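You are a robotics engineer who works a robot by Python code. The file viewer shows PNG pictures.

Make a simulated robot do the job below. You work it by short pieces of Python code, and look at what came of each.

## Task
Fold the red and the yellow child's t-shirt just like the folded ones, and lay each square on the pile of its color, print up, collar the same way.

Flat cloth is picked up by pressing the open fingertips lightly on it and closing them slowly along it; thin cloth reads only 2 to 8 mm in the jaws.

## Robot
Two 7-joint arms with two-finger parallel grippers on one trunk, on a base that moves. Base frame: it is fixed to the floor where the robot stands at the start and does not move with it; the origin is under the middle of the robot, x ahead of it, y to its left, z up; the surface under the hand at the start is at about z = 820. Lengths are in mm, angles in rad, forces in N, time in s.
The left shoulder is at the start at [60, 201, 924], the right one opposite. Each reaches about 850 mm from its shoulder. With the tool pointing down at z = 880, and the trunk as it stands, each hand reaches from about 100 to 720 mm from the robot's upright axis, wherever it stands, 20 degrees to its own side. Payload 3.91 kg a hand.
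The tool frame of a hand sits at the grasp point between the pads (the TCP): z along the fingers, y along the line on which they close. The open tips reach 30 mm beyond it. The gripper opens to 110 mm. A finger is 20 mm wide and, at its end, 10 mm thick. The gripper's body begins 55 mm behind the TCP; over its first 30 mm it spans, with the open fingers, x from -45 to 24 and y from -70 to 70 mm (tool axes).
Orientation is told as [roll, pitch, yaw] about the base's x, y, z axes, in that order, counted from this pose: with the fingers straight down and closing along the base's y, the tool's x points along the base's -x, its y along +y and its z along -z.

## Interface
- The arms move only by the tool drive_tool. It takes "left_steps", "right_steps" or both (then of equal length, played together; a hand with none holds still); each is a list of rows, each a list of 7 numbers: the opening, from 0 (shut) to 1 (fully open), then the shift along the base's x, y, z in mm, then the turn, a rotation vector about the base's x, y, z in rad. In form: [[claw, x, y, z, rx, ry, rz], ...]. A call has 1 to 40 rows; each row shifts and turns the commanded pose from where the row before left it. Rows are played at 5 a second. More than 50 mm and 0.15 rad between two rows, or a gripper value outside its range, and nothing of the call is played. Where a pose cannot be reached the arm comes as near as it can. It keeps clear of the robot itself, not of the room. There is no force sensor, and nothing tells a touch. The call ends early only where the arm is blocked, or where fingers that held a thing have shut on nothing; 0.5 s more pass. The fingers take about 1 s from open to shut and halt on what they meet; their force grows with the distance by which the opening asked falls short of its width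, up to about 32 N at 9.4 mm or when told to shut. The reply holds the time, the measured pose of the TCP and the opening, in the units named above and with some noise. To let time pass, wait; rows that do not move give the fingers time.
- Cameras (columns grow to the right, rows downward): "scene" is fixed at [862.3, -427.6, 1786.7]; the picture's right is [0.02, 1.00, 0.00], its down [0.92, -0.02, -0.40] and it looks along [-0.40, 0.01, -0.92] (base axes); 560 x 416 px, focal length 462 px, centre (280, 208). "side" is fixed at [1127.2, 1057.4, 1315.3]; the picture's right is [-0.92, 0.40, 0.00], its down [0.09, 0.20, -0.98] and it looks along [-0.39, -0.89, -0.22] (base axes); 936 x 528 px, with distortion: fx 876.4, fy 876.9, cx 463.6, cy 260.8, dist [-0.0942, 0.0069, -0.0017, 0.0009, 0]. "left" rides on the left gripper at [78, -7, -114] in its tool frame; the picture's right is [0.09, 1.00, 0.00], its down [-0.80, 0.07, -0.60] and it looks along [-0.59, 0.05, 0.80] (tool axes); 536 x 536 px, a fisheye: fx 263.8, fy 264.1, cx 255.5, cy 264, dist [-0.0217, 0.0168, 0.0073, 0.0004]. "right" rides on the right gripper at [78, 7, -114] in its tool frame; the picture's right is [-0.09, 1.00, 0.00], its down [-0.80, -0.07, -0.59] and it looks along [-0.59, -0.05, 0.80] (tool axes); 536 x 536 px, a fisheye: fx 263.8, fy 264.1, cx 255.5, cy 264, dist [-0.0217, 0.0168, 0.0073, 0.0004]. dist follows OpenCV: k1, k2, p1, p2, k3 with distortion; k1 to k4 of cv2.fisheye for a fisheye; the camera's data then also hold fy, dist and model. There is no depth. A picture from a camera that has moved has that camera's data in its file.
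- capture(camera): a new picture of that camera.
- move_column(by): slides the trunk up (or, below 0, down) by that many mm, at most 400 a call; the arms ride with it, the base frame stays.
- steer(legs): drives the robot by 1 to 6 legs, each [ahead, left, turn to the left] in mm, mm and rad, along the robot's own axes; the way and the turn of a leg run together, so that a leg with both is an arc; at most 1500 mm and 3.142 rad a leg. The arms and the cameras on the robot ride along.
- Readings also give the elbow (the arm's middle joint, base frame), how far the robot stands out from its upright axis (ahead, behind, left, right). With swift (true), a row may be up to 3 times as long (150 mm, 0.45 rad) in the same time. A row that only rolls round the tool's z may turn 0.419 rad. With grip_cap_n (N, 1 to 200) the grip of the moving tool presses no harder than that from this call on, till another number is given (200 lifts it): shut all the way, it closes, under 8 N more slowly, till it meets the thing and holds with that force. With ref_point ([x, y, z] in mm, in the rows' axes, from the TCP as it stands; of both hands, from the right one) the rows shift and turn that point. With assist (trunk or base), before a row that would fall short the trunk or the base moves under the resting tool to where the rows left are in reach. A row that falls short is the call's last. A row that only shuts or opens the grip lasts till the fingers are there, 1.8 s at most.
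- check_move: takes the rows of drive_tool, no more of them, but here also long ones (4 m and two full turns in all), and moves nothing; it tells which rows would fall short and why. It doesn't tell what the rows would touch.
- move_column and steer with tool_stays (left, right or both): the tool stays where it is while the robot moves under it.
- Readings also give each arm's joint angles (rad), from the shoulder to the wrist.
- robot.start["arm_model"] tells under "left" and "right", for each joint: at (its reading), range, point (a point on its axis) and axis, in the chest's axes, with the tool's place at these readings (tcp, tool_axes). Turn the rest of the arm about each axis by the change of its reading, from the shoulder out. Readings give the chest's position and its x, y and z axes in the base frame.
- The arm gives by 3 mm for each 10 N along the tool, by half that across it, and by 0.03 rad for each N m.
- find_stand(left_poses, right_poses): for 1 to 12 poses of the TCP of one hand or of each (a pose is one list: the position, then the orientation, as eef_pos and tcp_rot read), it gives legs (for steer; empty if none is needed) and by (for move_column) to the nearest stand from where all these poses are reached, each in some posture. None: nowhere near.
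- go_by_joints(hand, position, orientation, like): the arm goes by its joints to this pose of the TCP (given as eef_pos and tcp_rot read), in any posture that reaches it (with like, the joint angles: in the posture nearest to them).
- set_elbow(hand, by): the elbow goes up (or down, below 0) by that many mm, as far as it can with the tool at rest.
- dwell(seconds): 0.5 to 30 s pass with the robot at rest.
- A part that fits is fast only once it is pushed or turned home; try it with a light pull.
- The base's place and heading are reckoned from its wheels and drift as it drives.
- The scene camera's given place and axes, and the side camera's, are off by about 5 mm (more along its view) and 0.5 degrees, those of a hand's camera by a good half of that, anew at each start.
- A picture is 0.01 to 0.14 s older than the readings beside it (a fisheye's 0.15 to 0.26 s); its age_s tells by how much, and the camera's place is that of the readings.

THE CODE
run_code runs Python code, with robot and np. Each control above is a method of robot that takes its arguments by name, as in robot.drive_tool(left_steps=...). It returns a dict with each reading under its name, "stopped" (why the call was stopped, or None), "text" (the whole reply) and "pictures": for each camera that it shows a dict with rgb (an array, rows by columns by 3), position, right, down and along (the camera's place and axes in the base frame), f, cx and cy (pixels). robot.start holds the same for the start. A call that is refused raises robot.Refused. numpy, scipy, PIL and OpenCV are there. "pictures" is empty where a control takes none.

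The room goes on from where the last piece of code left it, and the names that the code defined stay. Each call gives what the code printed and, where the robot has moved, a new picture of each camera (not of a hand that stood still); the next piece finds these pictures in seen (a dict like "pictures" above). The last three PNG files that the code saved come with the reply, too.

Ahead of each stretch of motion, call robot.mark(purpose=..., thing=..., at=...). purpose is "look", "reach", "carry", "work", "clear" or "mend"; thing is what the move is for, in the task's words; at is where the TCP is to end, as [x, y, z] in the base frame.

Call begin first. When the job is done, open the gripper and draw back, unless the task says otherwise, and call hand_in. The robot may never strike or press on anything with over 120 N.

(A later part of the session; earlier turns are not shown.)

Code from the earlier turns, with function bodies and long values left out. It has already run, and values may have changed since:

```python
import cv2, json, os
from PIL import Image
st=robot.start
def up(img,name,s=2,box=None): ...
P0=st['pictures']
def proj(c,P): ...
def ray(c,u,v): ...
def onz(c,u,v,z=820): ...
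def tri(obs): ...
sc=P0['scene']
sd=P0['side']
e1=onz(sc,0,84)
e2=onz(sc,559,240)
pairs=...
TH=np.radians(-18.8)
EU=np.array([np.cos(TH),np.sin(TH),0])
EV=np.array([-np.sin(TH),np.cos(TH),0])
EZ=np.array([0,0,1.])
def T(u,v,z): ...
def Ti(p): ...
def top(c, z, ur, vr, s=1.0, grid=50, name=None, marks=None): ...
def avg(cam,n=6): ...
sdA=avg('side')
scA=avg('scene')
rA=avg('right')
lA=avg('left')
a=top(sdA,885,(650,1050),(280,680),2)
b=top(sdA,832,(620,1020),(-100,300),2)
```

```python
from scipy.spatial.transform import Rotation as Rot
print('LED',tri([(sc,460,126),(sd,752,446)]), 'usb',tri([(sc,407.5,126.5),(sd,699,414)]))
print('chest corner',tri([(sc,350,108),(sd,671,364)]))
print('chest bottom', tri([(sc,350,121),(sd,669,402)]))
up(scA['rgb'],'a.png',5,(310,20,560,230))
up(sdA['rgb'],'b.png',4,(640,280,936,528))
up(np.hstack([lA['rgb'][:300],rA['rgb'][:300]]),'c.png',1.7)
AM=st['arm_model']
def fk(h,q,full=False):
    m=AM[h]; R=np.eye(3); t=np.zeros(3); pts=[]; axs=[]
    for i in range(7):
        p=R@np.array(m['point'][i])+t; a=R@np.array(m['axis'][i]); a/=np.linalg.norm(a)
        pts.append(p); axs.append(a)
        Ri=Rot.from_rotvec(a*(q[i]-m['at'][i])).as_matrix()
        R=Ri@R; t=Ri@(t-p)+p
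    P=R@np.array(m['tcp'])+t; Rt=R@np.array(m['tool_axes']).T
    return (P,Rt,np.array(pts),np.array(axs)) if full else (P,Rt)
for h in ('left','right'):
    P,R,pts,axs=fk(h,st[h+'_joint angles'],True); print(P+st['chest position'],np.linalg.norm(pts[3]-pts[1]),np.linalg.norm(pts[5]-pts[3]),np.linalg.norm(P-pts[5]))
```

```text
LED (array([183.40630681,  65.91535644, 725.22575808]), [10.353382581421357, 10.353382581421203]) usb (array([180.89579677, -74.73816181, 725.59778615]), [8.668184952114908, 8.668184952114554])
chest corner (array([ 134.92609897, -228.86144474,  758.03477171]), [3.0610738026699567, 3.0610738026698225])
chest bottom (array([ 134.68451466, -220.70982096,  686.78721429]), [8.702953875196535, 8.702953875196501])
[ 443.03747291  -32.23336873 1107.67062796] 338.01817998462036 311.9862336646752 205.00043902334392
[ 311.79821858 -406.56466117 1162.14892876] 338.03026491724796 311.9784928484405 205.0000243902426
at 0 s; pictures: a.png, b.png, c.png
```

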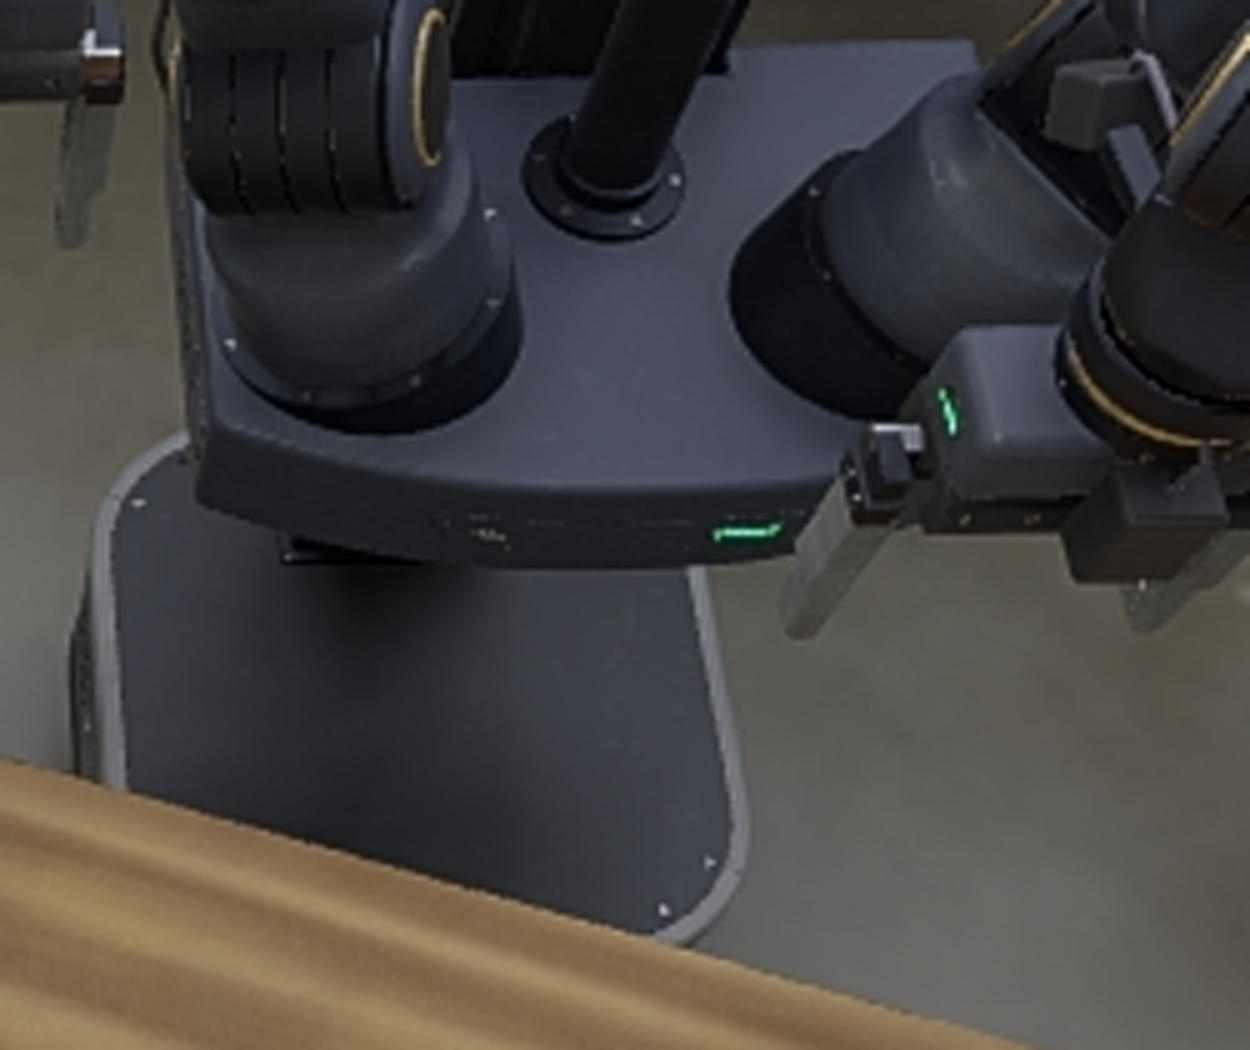

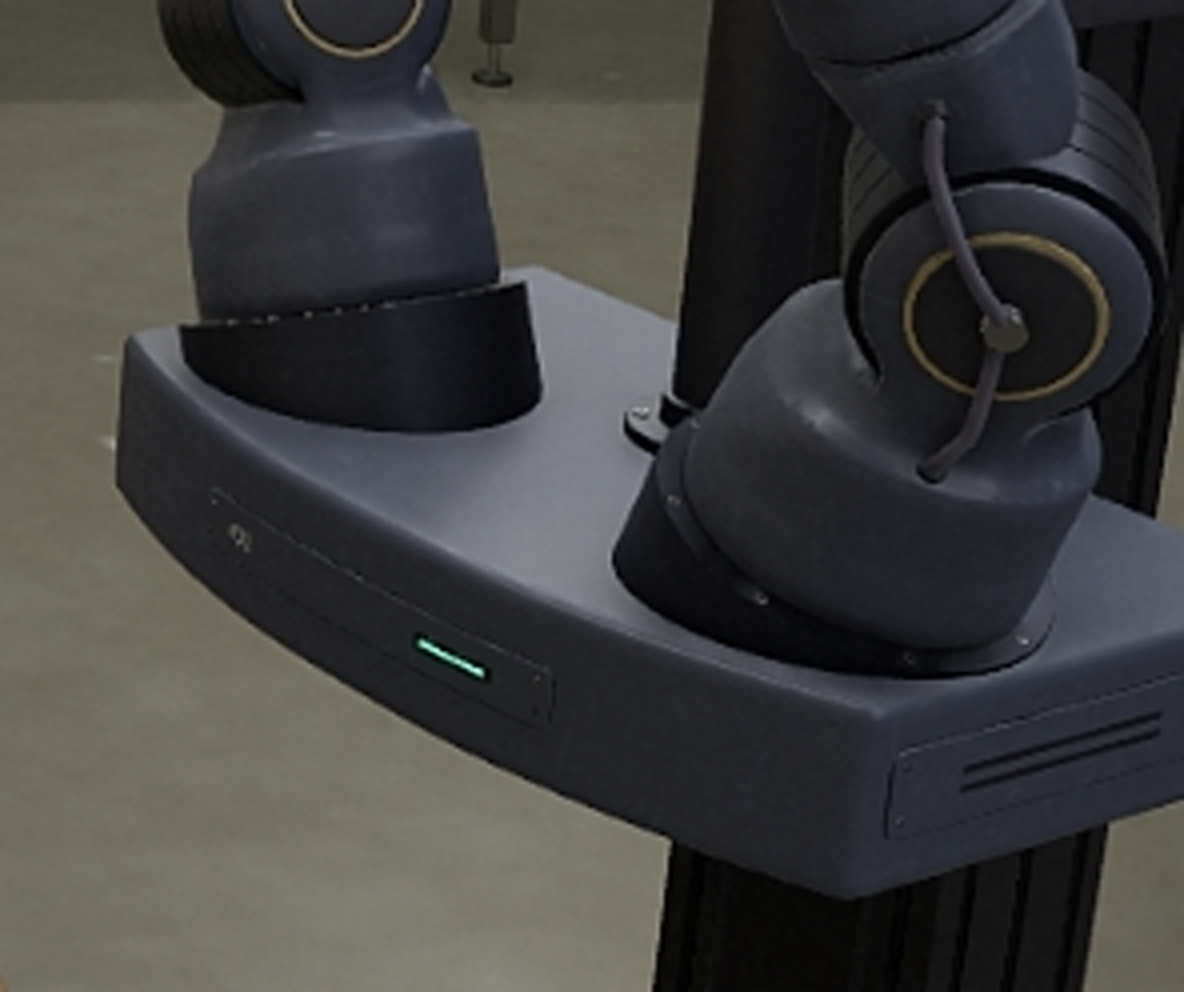

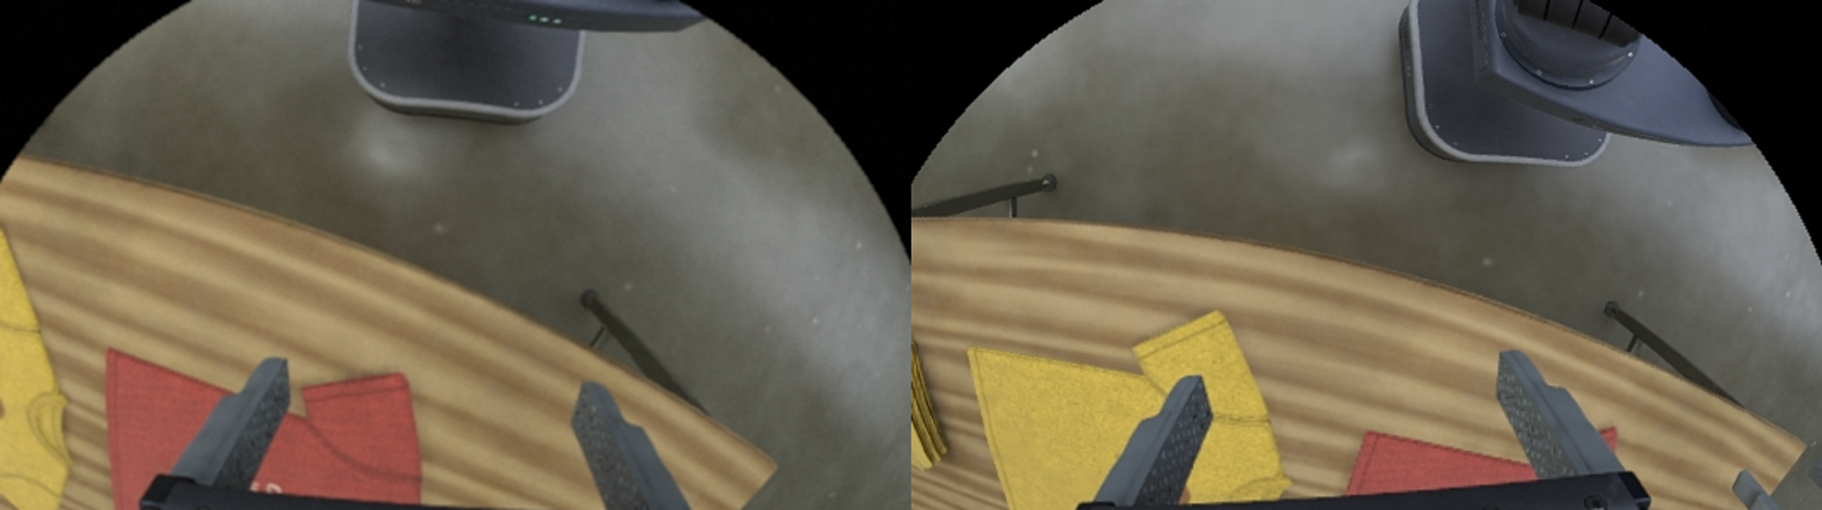

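```python
from scipy.optimize import least_squares
R0=np.array([[-1,0,0],[0,1,0],[0,0,-1.]])
def Rz(a): return Rot.from_rotvec([0,0,a]).as_matrix()
def Rax(ax,a): return Rot.from_rotvec(np.asarray(ax,float)/np.linalg.norm(ax)*a).as_matrix()
d2r=np.pi/180
def ori(yaw,tilt=0,tdir=0):
    # table axes: yaw of the hand (deg), then fingers tilted by `tilt` toward table direction tdir (deg from +u); result in base axes
    d=np.array([np.cos(tdir*d2r),np.sin(tdir*d2r),0]); ax=np.cross([0,0,-1.],d)
    return Rz(TH)@Rax(ax,tilt*d2r)@Rz(yaw*d2r)@R0
def ik(h,P,R,stand,q0,wel=0.02):
    # stand=(u,v,heading deg in table axes,chest z)
    c=T(stand[0],stand[1],stand[3]); Rc=Rz(TH+stand[2]*d2r)
    p=Rc.T@(P-c); Rl=Rc.T@R; rg=np.array(AM[h]['range'])
    def f(q):
        a,b=fk(h,q); return np.r_[(a-p)/100,Rot.from_matrix(b@Rl.T).as_rotvec(),wel*(q-q0)*[1,1,1,0.2,1,0.2,0.1]]
    r=least_squares(f,np.clip(q0,rg[:,0]+.06,rg[:,1]-.06),bounds=(rg[:,0]+.05,rg[:,1]-.05))
    a,b,pts,_=fk(h,r.x,True)
    return r.x,np.linalg.norm(a-p),np.array([Ti(Rc@x+c) for x in pts])
np.set_printoptions(precision=2,suppress=True,linewidth=170)
for stand in [(235,15,0,1024),(235,15,0,1124)]:
  print(stand)
  for h,v,yaw,q in (('left',212,-90,[0,.8,0,1,0,1.3,1.5]),('right',-187,90,[0,.8,0,1,0,1.3,-1.5])):
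    q=np.array(q)
    for (u,z,t) in [(895,851,0),(895,1050,10),(895,1240,30),(750,1050,35),(650,920,35),(580,850,35),(915,851,0),(610,860,35)]:
        q,e,pts=ik(h,T(u,v,z),ori(yaw,t,0),stand,q); print(h,u,z,t,q,round(e,1),pts[3].round(),pts[5].round())
```

```text
(235, 15, 0, 1024)
left 895 851 0 [-0.08  1.16 -0.16  0.77 -0.22  1.23 -1.48] 0.0 [ 602.  240. 1160.] [ 895.  212. 1056.]
left 895 1050 10 [-0.2   0.88 -0.15  0.71 -0.25  1.42 -1.47] 0.0 [ 549.  243. 1244.] [ 859.  212. 1252.]
left 895 1240 30 [-0.31  0.75 -0.17  0.43 -0.3   1.5  -1.5 ] 0.0 [ 513.  235. 1281.] [ 793.  212. 1418.]
left 750 1050 35 [-0.41  0.22 -0.24  1.86 -0.65  0.59 -1.03] 0.0 [ 362.  302. 1344.] [ 633.  212. 1218.]
left 650 920 35 [-0.31  0.25 -0.21  2.36 -1.8   0.31  0.15] 0.1 [ 374.  306. 1340.] [ 533.  212. 1088.]
left 580 850 35 [-0.05  0.44 -0.03  2.6  -2.58  0.58  0.92] 1.5 [ 438.  315. 1314.] [ 468.  212. 1021.]
left 915 851 0 [-0.21  1.31 -0.7   0.59 -2.81 -1.33  1.48] 0.0 [ 613.  185. 1130.] [ 915.  212. 1056.]
left 610 860 35 [-1.16  1.31 -1.46  2.52 -0.97 -0.93 -0.19] 0.0 [ 426.  -34. 1208.] [ 493.  212. 1028.]
right 895 851 0 [-0.07  1.16 -0.16  0.77 -0.21  1.23 -1.49] 0.0 [ 602. -211. 1161.] [ 895. -187. 1056.]
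right 895 1050 10 [-0.19  0.88 -0.16  0.71 -0.24  1.42 -1.48] 0.0 [ 549. -213. 1245.] [ 859. -187. 1252.]
right 895 1240 30 [-0.3   0.75 -0.17  0.43 -0.29  1.5  -1.51] 0.0 [ 512. -206. 1281.] [ 793. -187. 1418.]
right 750 1050 35 [-0.4   0.22 -0.24  1.86 -0.63  0.59 -1.06] 0.0 [ 360. -272. 1344.] [ 632. -187. 1218.]
right 650 920 35 [-0.28  0.25 -0.21  2.36 -1.81  0.29  0.14] 0.1 [ 372. -276. 1340.] [ 533. -187. 1088.]
right 580 850 35 [-0.    0.43 -0.02  2.6  -2.61  0.57  0.91] 1.5 [ 435. -290. 1313.] [ 469. -187. 1021.]
right 915 851 0 [-0.2   1.3  -0.7   0.59 -2.81 -1.33  1.47] 0.0 [ 613. -157. 1130.] [ 915. -187. 1056.]
right 610 860 35 [-1.12  1.3  -1.46  2.52 -0.97 -0.94 -0.23] 0.0 [ 434.   59. 1211.] [ 493. -187. 1028.]
(235, 15, 0, 1124)
left 895 851 0 [-0.03  1.33 -0.17  0.75 -0.21  1.08 -1.48] 0.0 [ 622.  236. 1204.] [ 895.  212. 1056.]
left 895 1050 10 [-0.16  0.92 -0.17  0.94 -0.24  1.14 -1.45] 0.0 [ 560.  247. 1331.] [ 859.  212. 1252.]
left 895 1240 30 [-0.3   0.63 -0.18  0.95 -0.32  1.11 -1.41] 0.0 [ 484.  256. 1401.] [ 793.  212. 1418.]
left 750 1050 35 [-0.58  0.44 -0.58  2.   -0.62  0.2  -0.99] 0.0 [ 414.  247. 1438.] [ 633.  212. 1218.]
left 650 920 35 [-0.65  0.82 -0.78  2.38 -0.26 -0.5  -1.19] 0.0 [ 490.  156. 1392.] [ 532.  212. 1088.]
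left 580 850 35 [-0.53  1.2  -0.67  2.52 -0.13 -1.01 -1.17] 0.0 [ 565.  108. 1294.] [ 462.  212. 1018.]
left 915 851 0 [-0.09  1.44 -0.47  0.56  0.12  1.17 -1.6 ] 0.0 [ 627.  204. 1177.] [ 915.  212. 1056.]
left 610 860 35 [-0.27  0.96 -0.41  2.45  0.03 -0.83 -1.59] 0.0 [ 560.  216. 1333.] [ 492.  212. 1028.]
right 895 851 0 [-0.02  1.32 -0.18  0.75 -0.2   1.07 -1.5 ] 0.0 [ 621. -207. 1205.] [ 895. -187. 1056.]
right 895 1050 10 [-0.15  0.92 -0.18  0.94 -0.23  1.14 -1.46] 0.0 [ 559. -217. 1331.] [ 859. -187. 1252.]
right 895 1240 30 [-0.29  0.63 -0.18  0.95 -0.31  1.1  -1.43] 0.0 [ 483. -226. 1401.] [ 793. -187. 1418.]
right 750 1050 35 [-0.56  0.44 -0.58  2.   -0.59  0.2  -1.03] 0.0 [ 414. -219. 1439.] [ 633. -187. 1218.]
right 650 920 35 [-0.61  0.8  -0.76  2.38 -0.26 -0.51 -1.23] 0.0 [ 493. -136. 1393.] [ 532. -187. 1088.]
right 580 850 35 [-0.48  1.18 -0.66  2.52 -0.15 -1.01 -1.21] 0.0 [ 571.  -94. 1295.] [ 462. -187. 1018.]
right 915 851 0 [-0.08  1.43 -0.45  0.56  0.11  1.17 -1.6 ] 0.0 [ 628. -177. 1177.] [ 915. -187. 1056.]
right 610 860 35 [-0.23  0.94 -0.41  2.45  0.01 -0.83 -1.6 ] 0.0 [ 560. -195. 1332.] [ 492. -187. 1028.]
at 0 s; pictures: none, as the robot has not moved
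```

```python
from scipy.interpolate import PchipInterpolator
from scipy.spatial.transform import Slerp
S={'r':st}
def upd(r):
    S['r']=r
    if r.get('stopped'): print('STOPPED',r['stopped'])
    return r
def pose(h,r=None):
    r=r or S['r']; return np.array(r[h+'_eef_pos'],float),Rot.from_euler('xyz',r[h+'_tcp_rot']).as_matrix()@R0
def show():
    r=S['r']
    for h in ('left','right'):
        p,R=pose(h); print(h,'uvz',Ti(p).round(1),'zdir',Ti(R[:,2]).round(3),'ydir',Ti(R[:,1]).round(3),'w',r[h+'_gripper_width'],'q',np.array(r[h+'_joint angles']).round(2))
    b=r['robot x, y, heading']; print('base',Ti([b[0],b[1],0])[:2].round(1),round((b[2]-TH)/d2r,1),'chest z',r['chest position'][2],'t',r['clock'])
def leg_to(u,v,hd):
    b=S['r']['robot x, y, heading']; d=T(u,v,0)[:2]-np.array(b[:2]); th=TH+hd*d2r-b[2]
    d=Rz(-b[2]-th/2)[:2,:2]@d
    if abs(th)>1e-4: d=d*(th/2)/np.sin(th/2)
    return [float(d[0]),float(d[1]),float(th)]
robot.mark(purpose='reach',thing='red t-shirt',at=list(map(float,T(895,212,851))))
upd(robot.move_column(by=190)); 
L=leg_to(235,15,0); print(L)
r=upd(robot.steer(legs=[L])); print(r['text']); show()
```

```text
[237.77016927470882, -25.087500157402538, -0.32612189937493397]
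clock: 5.2
left_eef_pos: [636.5, -236.8, 1296.0]
left_tcp_rot: [0.002, 0.002, -0.325]
left_gripper_width: 110.1
left_joint angles: [-0.771, 0.67, -0.059, 0.84, -0.234, 1.861, 0.679]
left_elbow: [475.0, 17.0, 1413.0]
right_eef_pos: [393.0, -548.8, 1350.0]
right_tcp_rot: [0.003, 0.004, -0.325]
right_gripper_width: 110.1
right_joint angles: [0.279, -0.056, 0.106, 1.131, -0.368, 1.981, -0.337]
right_elbow: [166.0, -372.0, 1433.0]
trunk travel left (down, up): [-558.0, 32.0]
robot x, y, heading: [225.9, -62.5, -0.322]
stands out: [500.0, 290.0, 300.0, 480.0]
chest position: [227.2, -63.8, 1113.5]
chest axes: [[0.9475, -0.3197, -0.0012], [0.3197, 0.9475, 0.001], [0.0009, -0.0013, 1.0]]
left uvz [ 678.9  -19.  1296. ] zdir [-0.  0. -1.] ydir [-0.  1.  0.] w 110.1 q [-0.77  0.67 -0.06  0.84 -0.23  1.86  0.68]
right uvz [ 548.9 -392.9 1350. ] zdir [-0.  0. -1.] ydir [-0.  1.  0.] w 110.1 q [ 0.28 -0.06  0.11  1.13 -0.37  1.98 -0.34]
base [234.   13.6] 0.4 chest z 1113.5 t 5.2
at 5 s; pictures: scene, right, left, side
```

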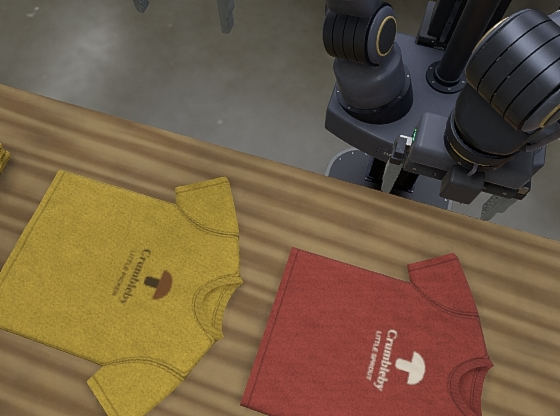

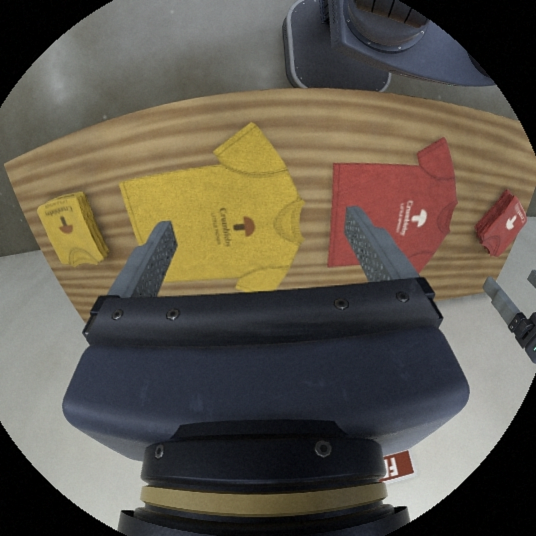

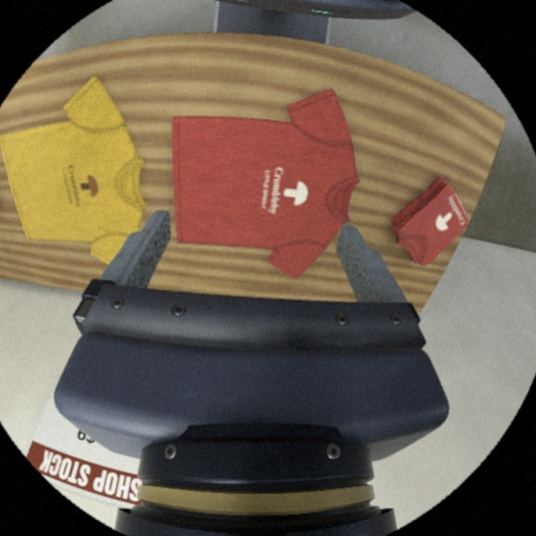

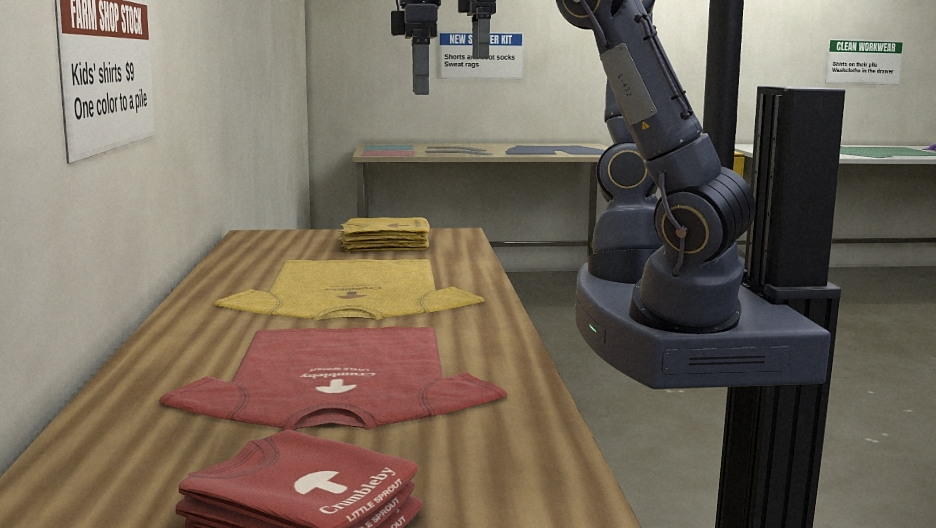

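```python
l1=avg('left'); r1=avg('right')
top(l1,826,(420,1130),(-300,660),1.5,name='a.png')
a=top(r1,885,(570,920),(-1150,-800),2.2); b=top(l1,885,(650,1000),(300,650),2.2)
Image.fromarray(np.hstack([a,b])).save('b.png')
top(r1,826,(420,1130),(-1220,-200),1.5,name='c.png')
```

```text
at 5 s; pictures: a.png, b.png, c.png
```

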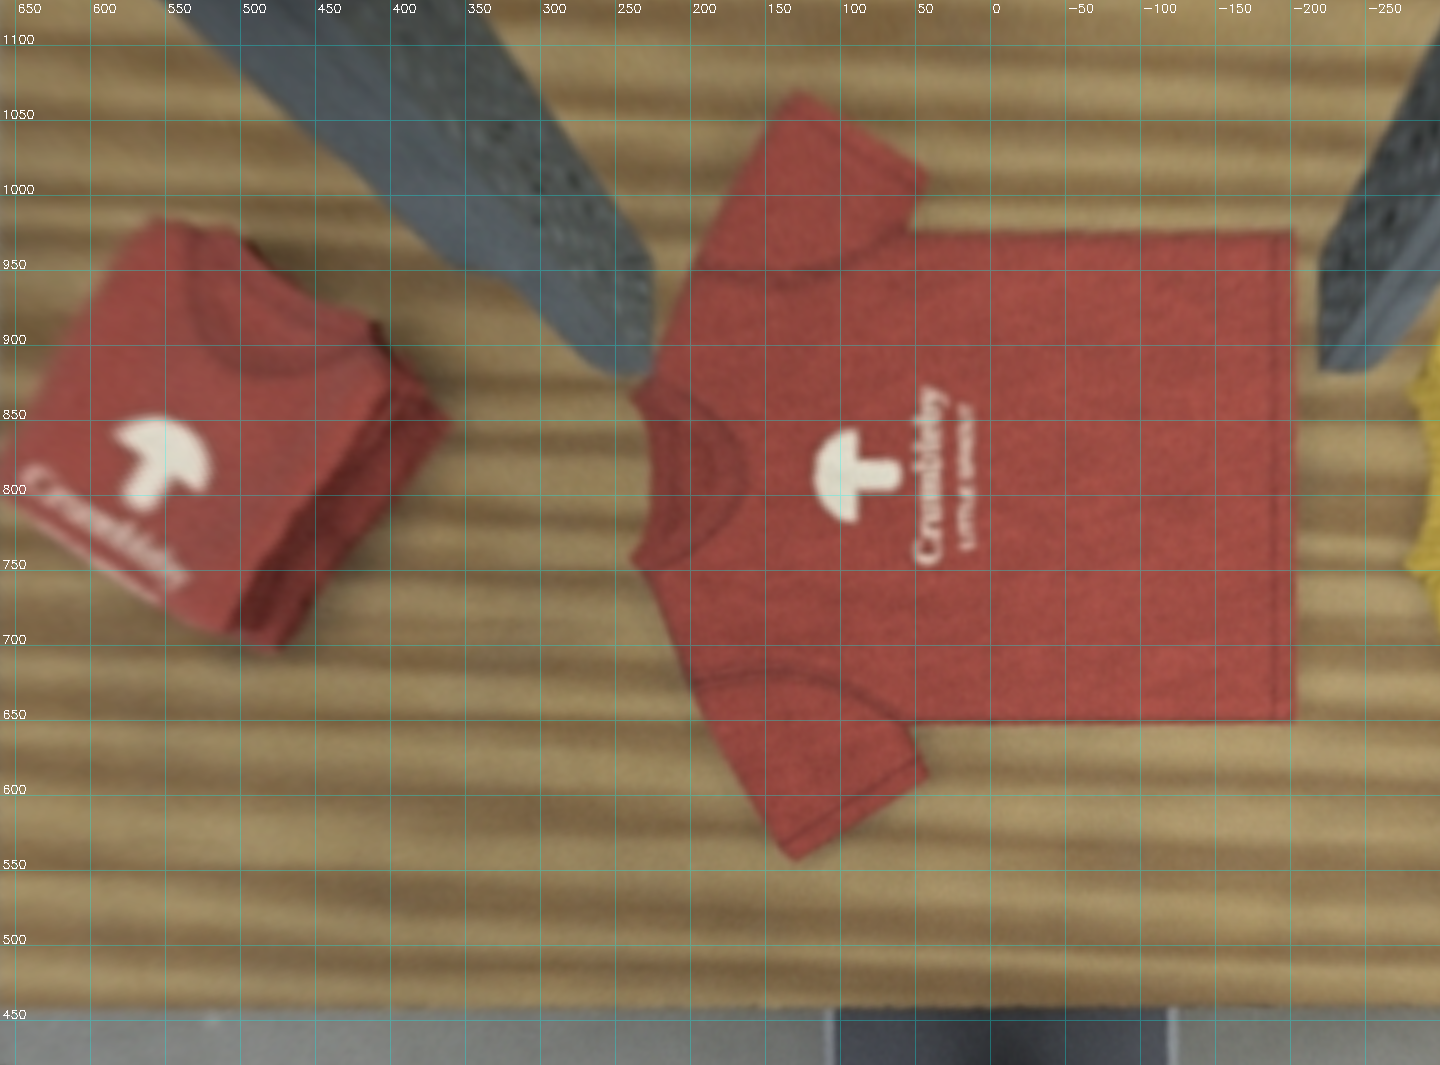

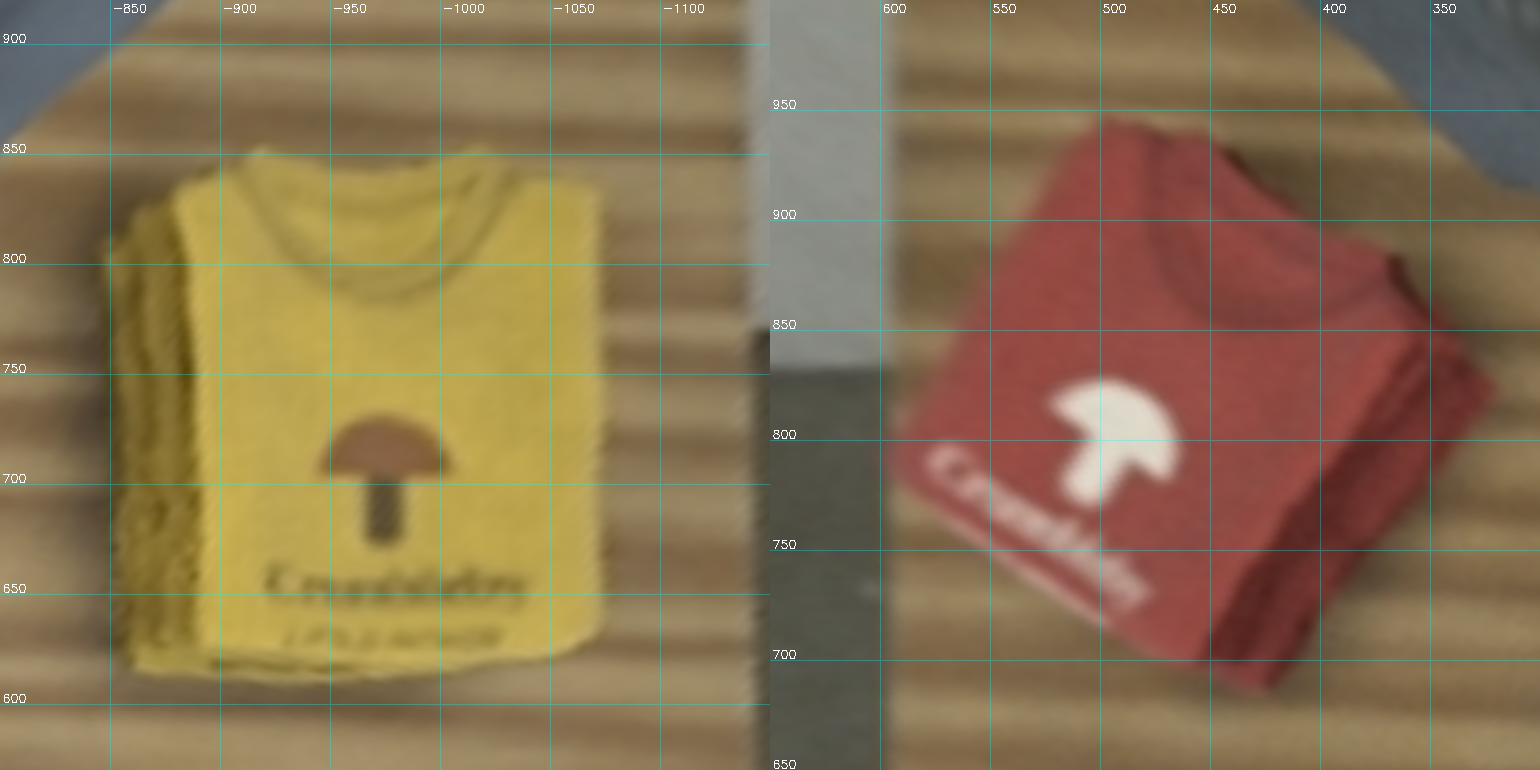

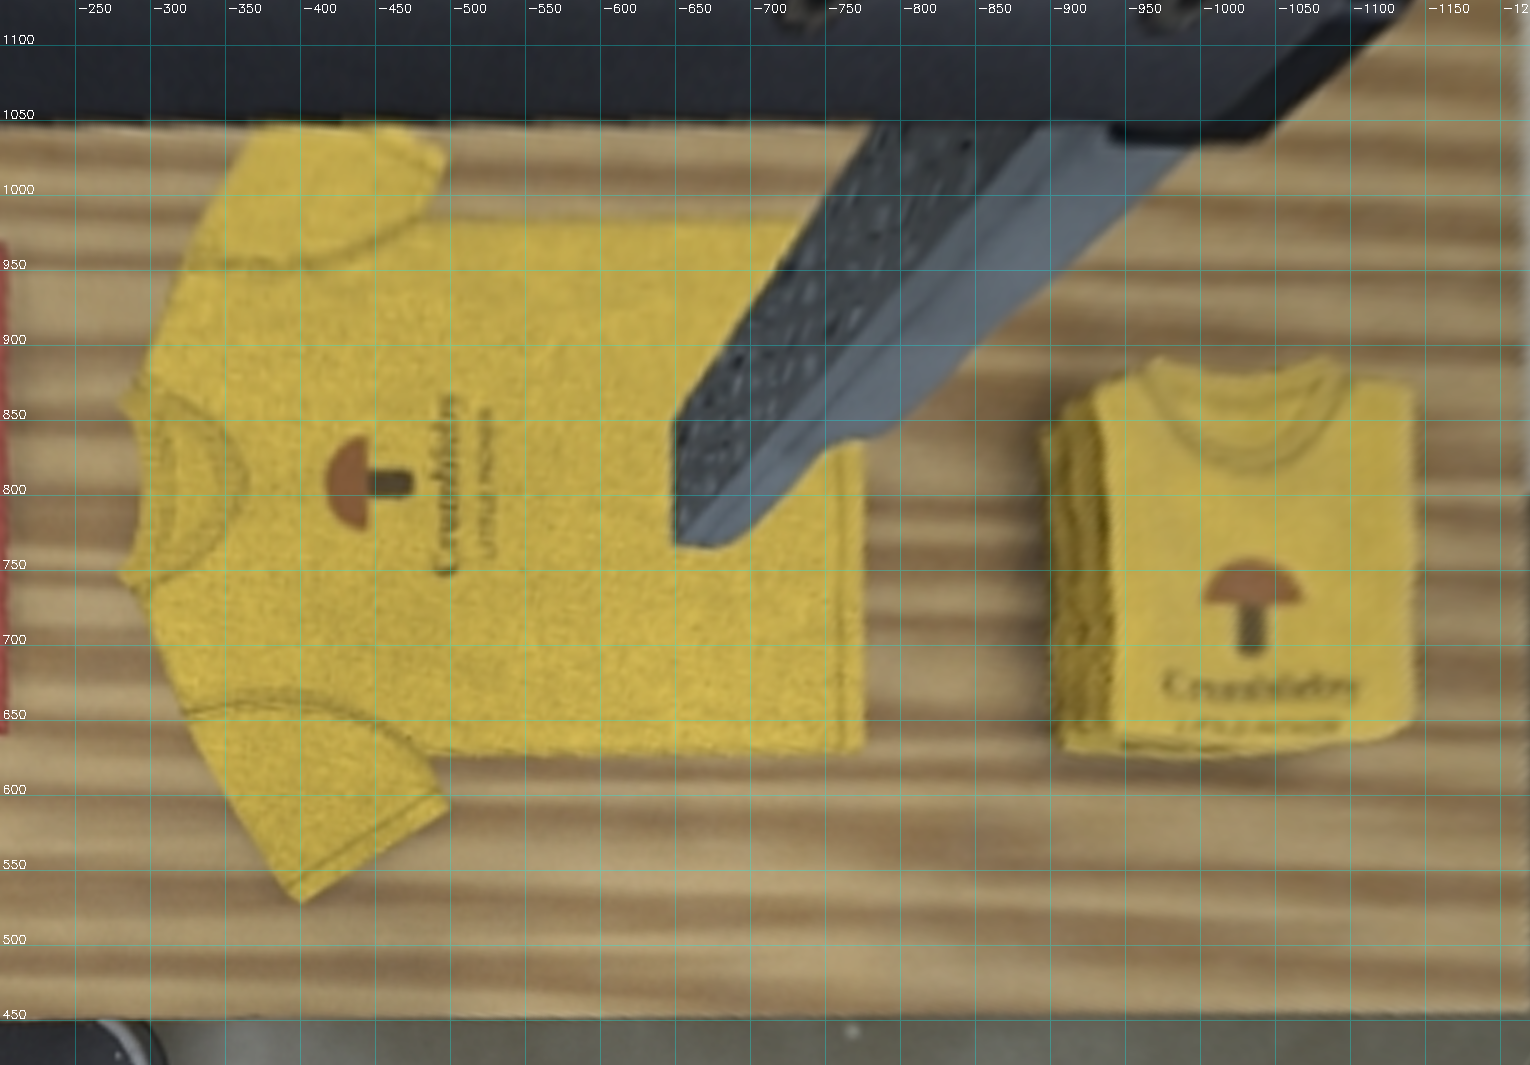

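```python
CMD={}
def sync(hs=('left','right')):
    for h in hs:
        p,R=pose(h); CMD[h]=[p,R,CMD[h][2] if h in CMD else 110.]
sync()
def wp(u,v,z,R=None,w=None): return (T(u,v,z),R,w)
def plan(wps,speed=36,rspeed=0.115,n=None,start=None,ease=True):
    # wps: {hand:[(pos,R,width),...]} equal count; one smooth curve through them
    start=start or CMD; K={}
    for h,l in wps.items():
        k=[tuple(start[h])]
        for p,R,w in l: k.append((np.array(p,float),k[-1][1] if R is None else R,k[-1][2] if w is None else w))
        K[h]=k
    m=len(next(iter(K.values())))
    seg=[max(max(np.linalg.norm(k[i+1][0]-k[i][0])/speed,Rot.from_matrix(k[i+1][1]@k[i][1].T).magnitude()/rspeed,abs(k[i+1][2]-k[i][2])/20,0.05) for k in K.values()) for i in range(m-1)]
    s=np.r_[0,np.cumsum(seg)]
    if n is None: n=int(np.ceil(s[-1]))+(2 if ease else 0)
    vel=np.ones(n)
    if ease and n>=5: vel[[0,-1]]=0.35; vel[[1,-2]]=0.75
    t=np.minimum(np.cumsum(vel)/vel.sum()*s[-1],s[-1])
    rows={}; end={}
    for h,k in K.items():
        P=PchipInterpolator(s,np.array([a[0] for a in k]))(t) if m>2 else k[0][0]+np.outer(t/s[-1],k[1][0]-k[0][0])
        Rs=Slerp(s,Rot.from_matrix([a[1] for a in k]))(t).as_matrix(); W=np.interp(t,s,[a[2] for a in k])
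        p,R=k[0][0],k[0][1]; rr=[]
        for i in range(n):
            rr.append([float(np.clip(W[i]/110,0,1))]+list(map(float,P[i]-p))+list(map(float,Rot.from_matrix(Rs[i]@R.T).as_rotvec()))); p,R=P[i],Rs[i]
        rows[h+'_steps']=rr; end[h]=[p,R,W[-1]]
    return rows,end
def go(wps,dry=False,extra={},**kw):
    rows,end=plan(wps,**kw)
    if dry:
        print(len(next(iter(rows.values()))),'rows:',robot.check_move(**rows)['text']); return
    r=upd(robot.drive_tool(**rows,**extra)); CMD.update(end)
    for h in wps:
        p,R=pose(h); print(h,'err uvz',Ti(p-CMD[h][0]).round(1),'rot',Rot.from_matrix(R@CMD[h][1].T).magnitude().round(3))
    show(); return r
W={'left':[wp(840,170,1050,ori(-65),60),wp(898,200,895,ori(-90),44)],'right':[wp(820,-225,1060,ori(65),60),wp(898,-191,895,ori(90),44)]}
go(W,dry=True)
```

```text
20 rows: every row is in reach
at 5 s; pictures: scene, side
```

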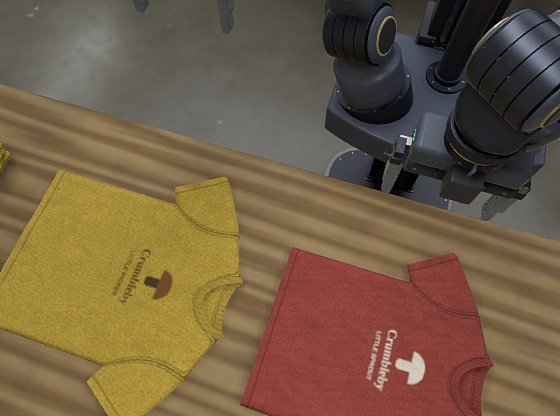

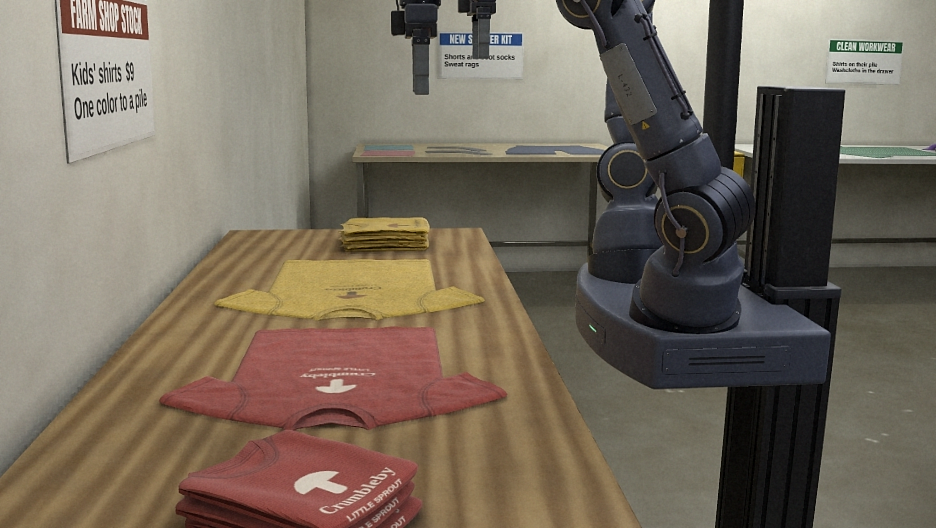

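```python
robot.mark(purpose='reach',thing='red t-shirt',at=list(map(float,T(898,200,851))))
r=go(W)
```

```text
Traceback (most recent call last):
  File "code10", line 3, in <module>
    r=go(W)
  File "code9", line 37, in go
    p,R=pose(h); print(h,'err uvz',Ti(p-CMD[h][0]).round(1),'rot',Rot.from_matrix(R@CMD[h][1].T).magnitude().round(3))
                                                                  ^^^^^^^^^^^^^^^^^^^^^^^^^^^^^^^^^^^^^^^^^^^^^^^^
AttributeError: 'float' object has no attribute 'round'
at 10 s; pictures: scene, right, left, side
```

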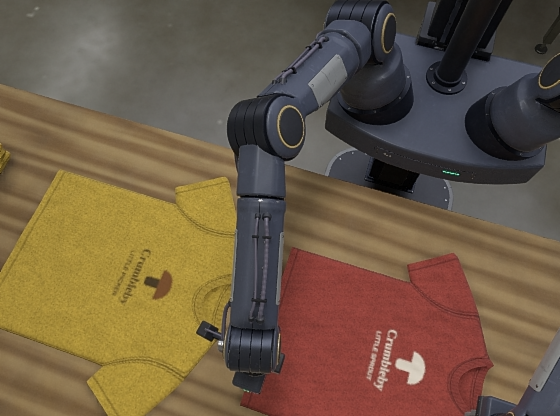

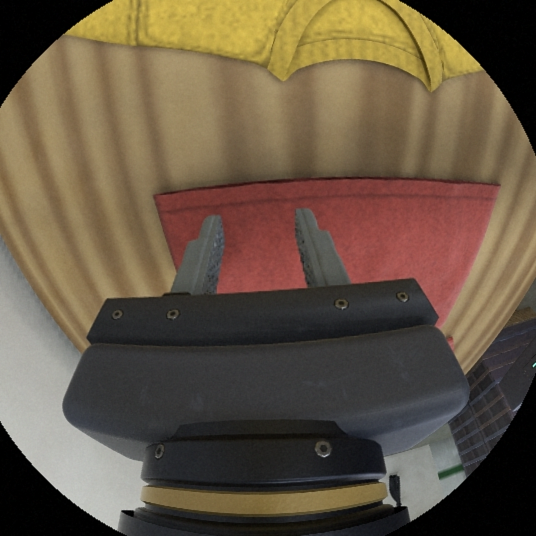

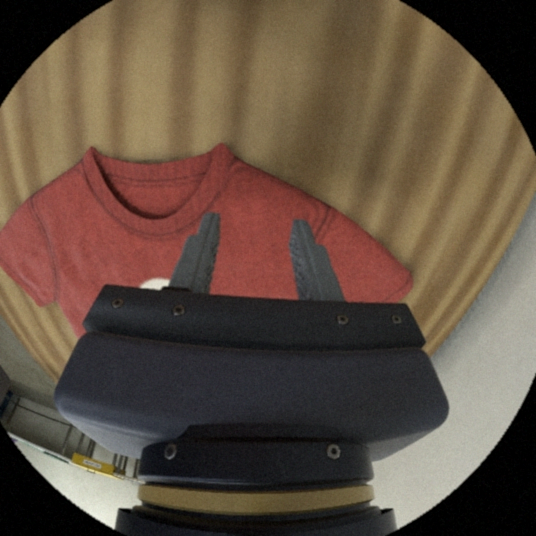

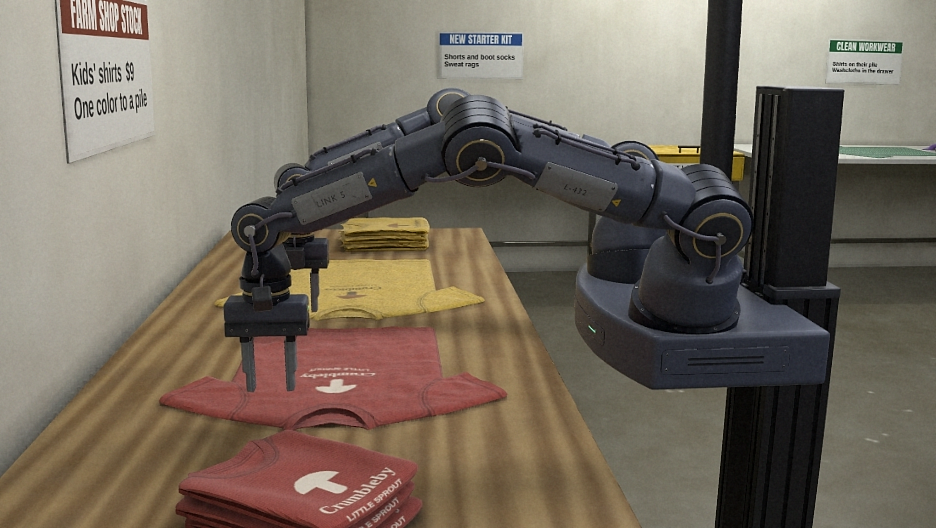

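```python
def go(wps,dry=False,extra={},quiet=False,**kw):
    rows,end=plan(wps,**kw)
    if dry:
        print(len(next(iter(rows.values()))),'rows:',robot.check_move(**rows)['text']); return
    r=upd(robot.drive_tool(**rows,**extra)); CMD.update(end)
    for h in wps:
        p,R=pose(h); print(h,'err uvz',Ti(p-CMD[h][0]).round(1),'rot',round(Rot.from_matrix(R@CMD[h][1].T).magnitude(),3),'w',r[h+'_gripper_width'])
    if not quiet: show()
    return r
show()
l2=avg('left'); r2=avg('right')
a=top(l2,826,(720,1090),(60,300),3,grid=20); b=top(r2,826,(620,990),(-330,-90),3,grid=20)
Image.fromarray(np.hstack([a,b])).save('a.png')
up(np.hstack([l2['rgb'][100:330],r2['rgb'][30:260]]),'b.png',1.8)
print('far hem corner',[Ti(x) if i==0 else x for i,x in enumerate(tri([(r2,154,195),(l1,177,243)]))])
print('near hem corner',[Ti(x) if i==0 else x for i,x in enumerate(tri([(r2,501,184),(l1,173,117)]))])
print('near hem corner',[Ti(x) if i==0 else x for i,x in enumerate(tri([(r2,501,184),(r1,333,163.5)]))])
print('far hem corner',[Ti(x) if i==0 else x for i,x in enumerate(tri([(r2,154,195),(r1,328,267)]))])
print('collar near',[Ti(x) if i==0 else x for i,x in enumerate(tri([(l2,90,147),(l1,359,180)]))])
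```

```text
left uvz [897.1 201.5 895.4] zdir [-0.01 -0.   -1.  ] ydir [ 1.    0.   -0.01] w 44.2 q [ 0.02  1.23  0.12  0.78 -0.5   1.19 -1.36]
right uvz [ 897.1 -189.4  896.2] zdir [-0. -0. -1.] ydir [-1. -0.  0.] w 44.5 q [ 0.12  1.22  0.28  0.79 -0.66  1.22 -1.32]
base [234.   13.6] 0.4 chest z 1113.5 t 10.4
far hem corner [array([ 978.17, -203.48,  822.63]), [1.964241443044517, 1.9642414430449395]]
near hem corner [array([ 649.64, -204.51,  823.04]), [2.8127683073434606, 2.81276830734345]]
near hem corner [array([ 644.18, -204.33,  820.77]), [1.640656838280983, 1.640656838281023]]
far hem corner [array([ 985.46, -195.71,  803.45]), [1.9975946573924517, 1.9975946573925203]]
collar near [array([758.85, 242.75, 818.13]), [0.5024363703622823, 0.5024363703622767]]
at 10 s; pictures: a.png, b.png
```

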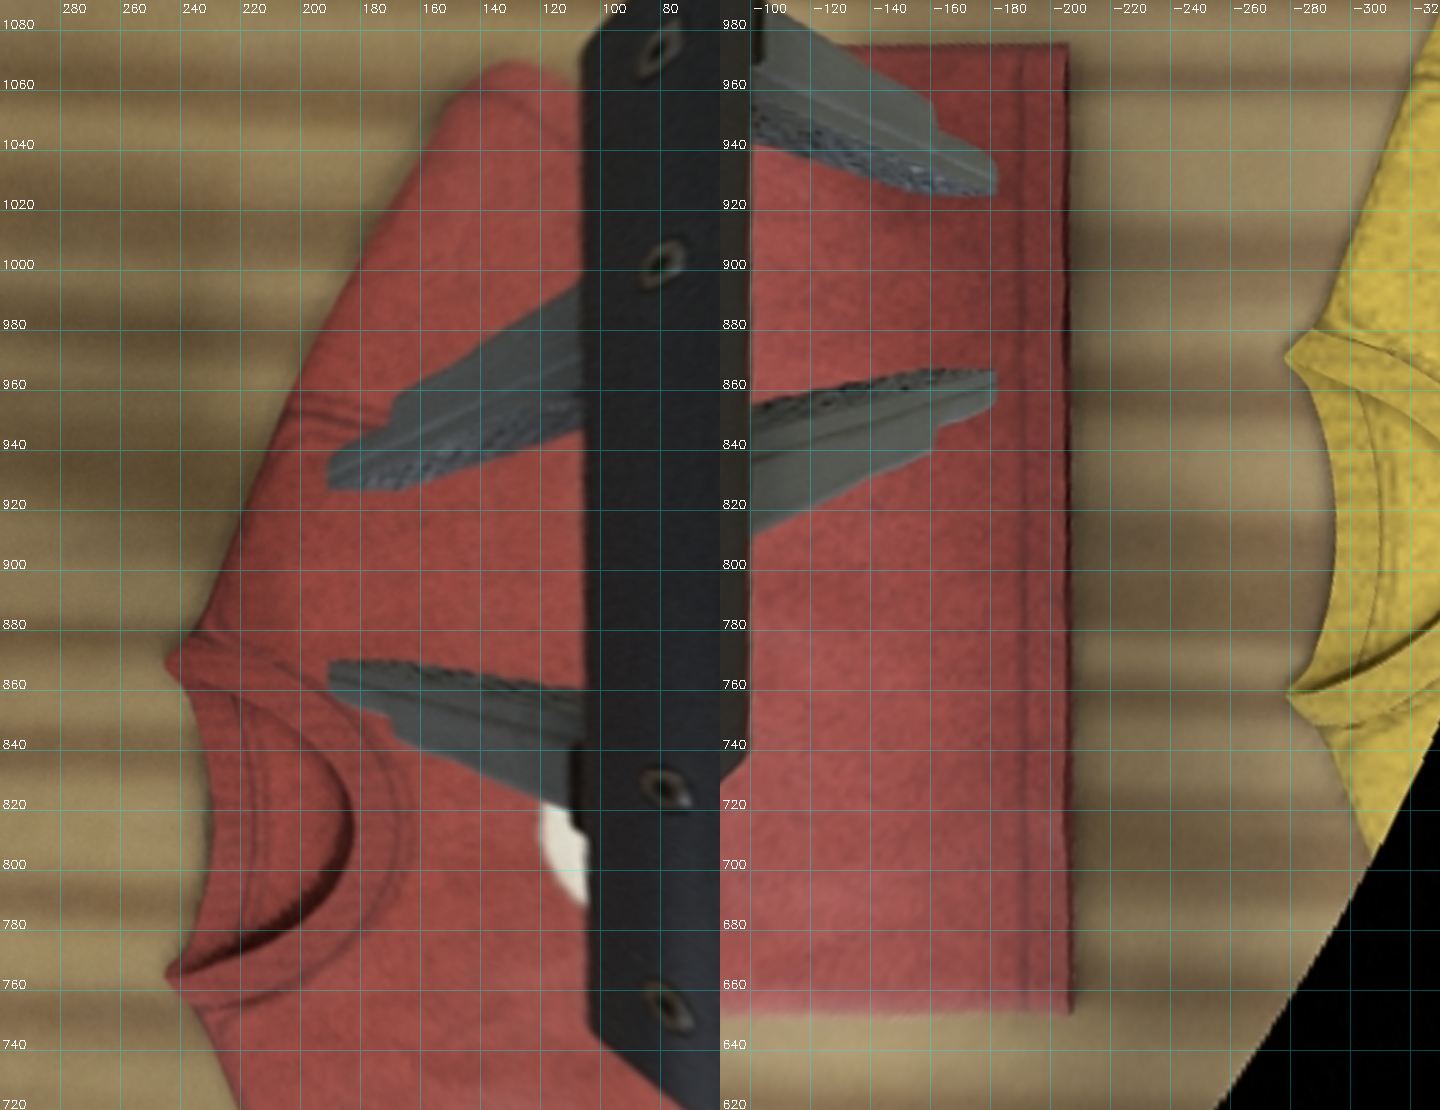

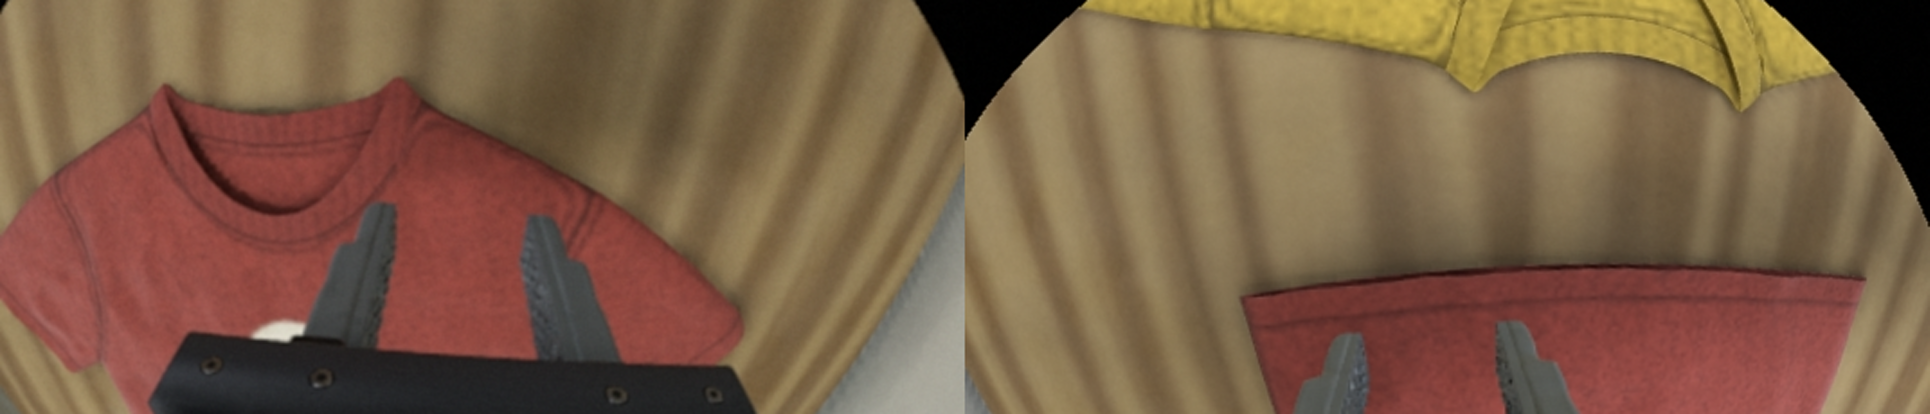

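```python
gl=(904,201); gr=(902,-193)
r=go({'left':[wp(*gl,852)],'right':[wp(*gr,852)]},n=5,quiet=True)
r=go({'left':[wp(*gl,848.5)],'right':[wp(*gr,848.5)]},n=1)
```

```text
left err uvz [-0.4  1.5  1.2] rot 0.007 w 44.2
right err uvz [-0.9  1.8  1.2] rot 0.004 w 44.5
left err uvz [-0.3  1.3  3.8] rot 0.006 w 44.2
right err uvz [-0.8  1.8  3.4] rot 0.004 w 44.5
left uvz [903.7 202.3 852.3] zdir [-0. -0. -1.] ydir [ 1.  0. -0.] w 44.2 q [ 0.04  1.33  0.11  0.7  -0.5   1.16 -1.38]
right uvz [ 901.2 -191.2  851.9] zdir [-0.  0. -1.] ydir [-1. -0.  0.] w 44.5 q [ 0.14  1.32  0.3   0.73 -0.7   1.18 -1.33]
base [234.   13.6] 0.4 chest z 1114.0 t 12.3
at 12 s; pictures: scene, right, left, side
```

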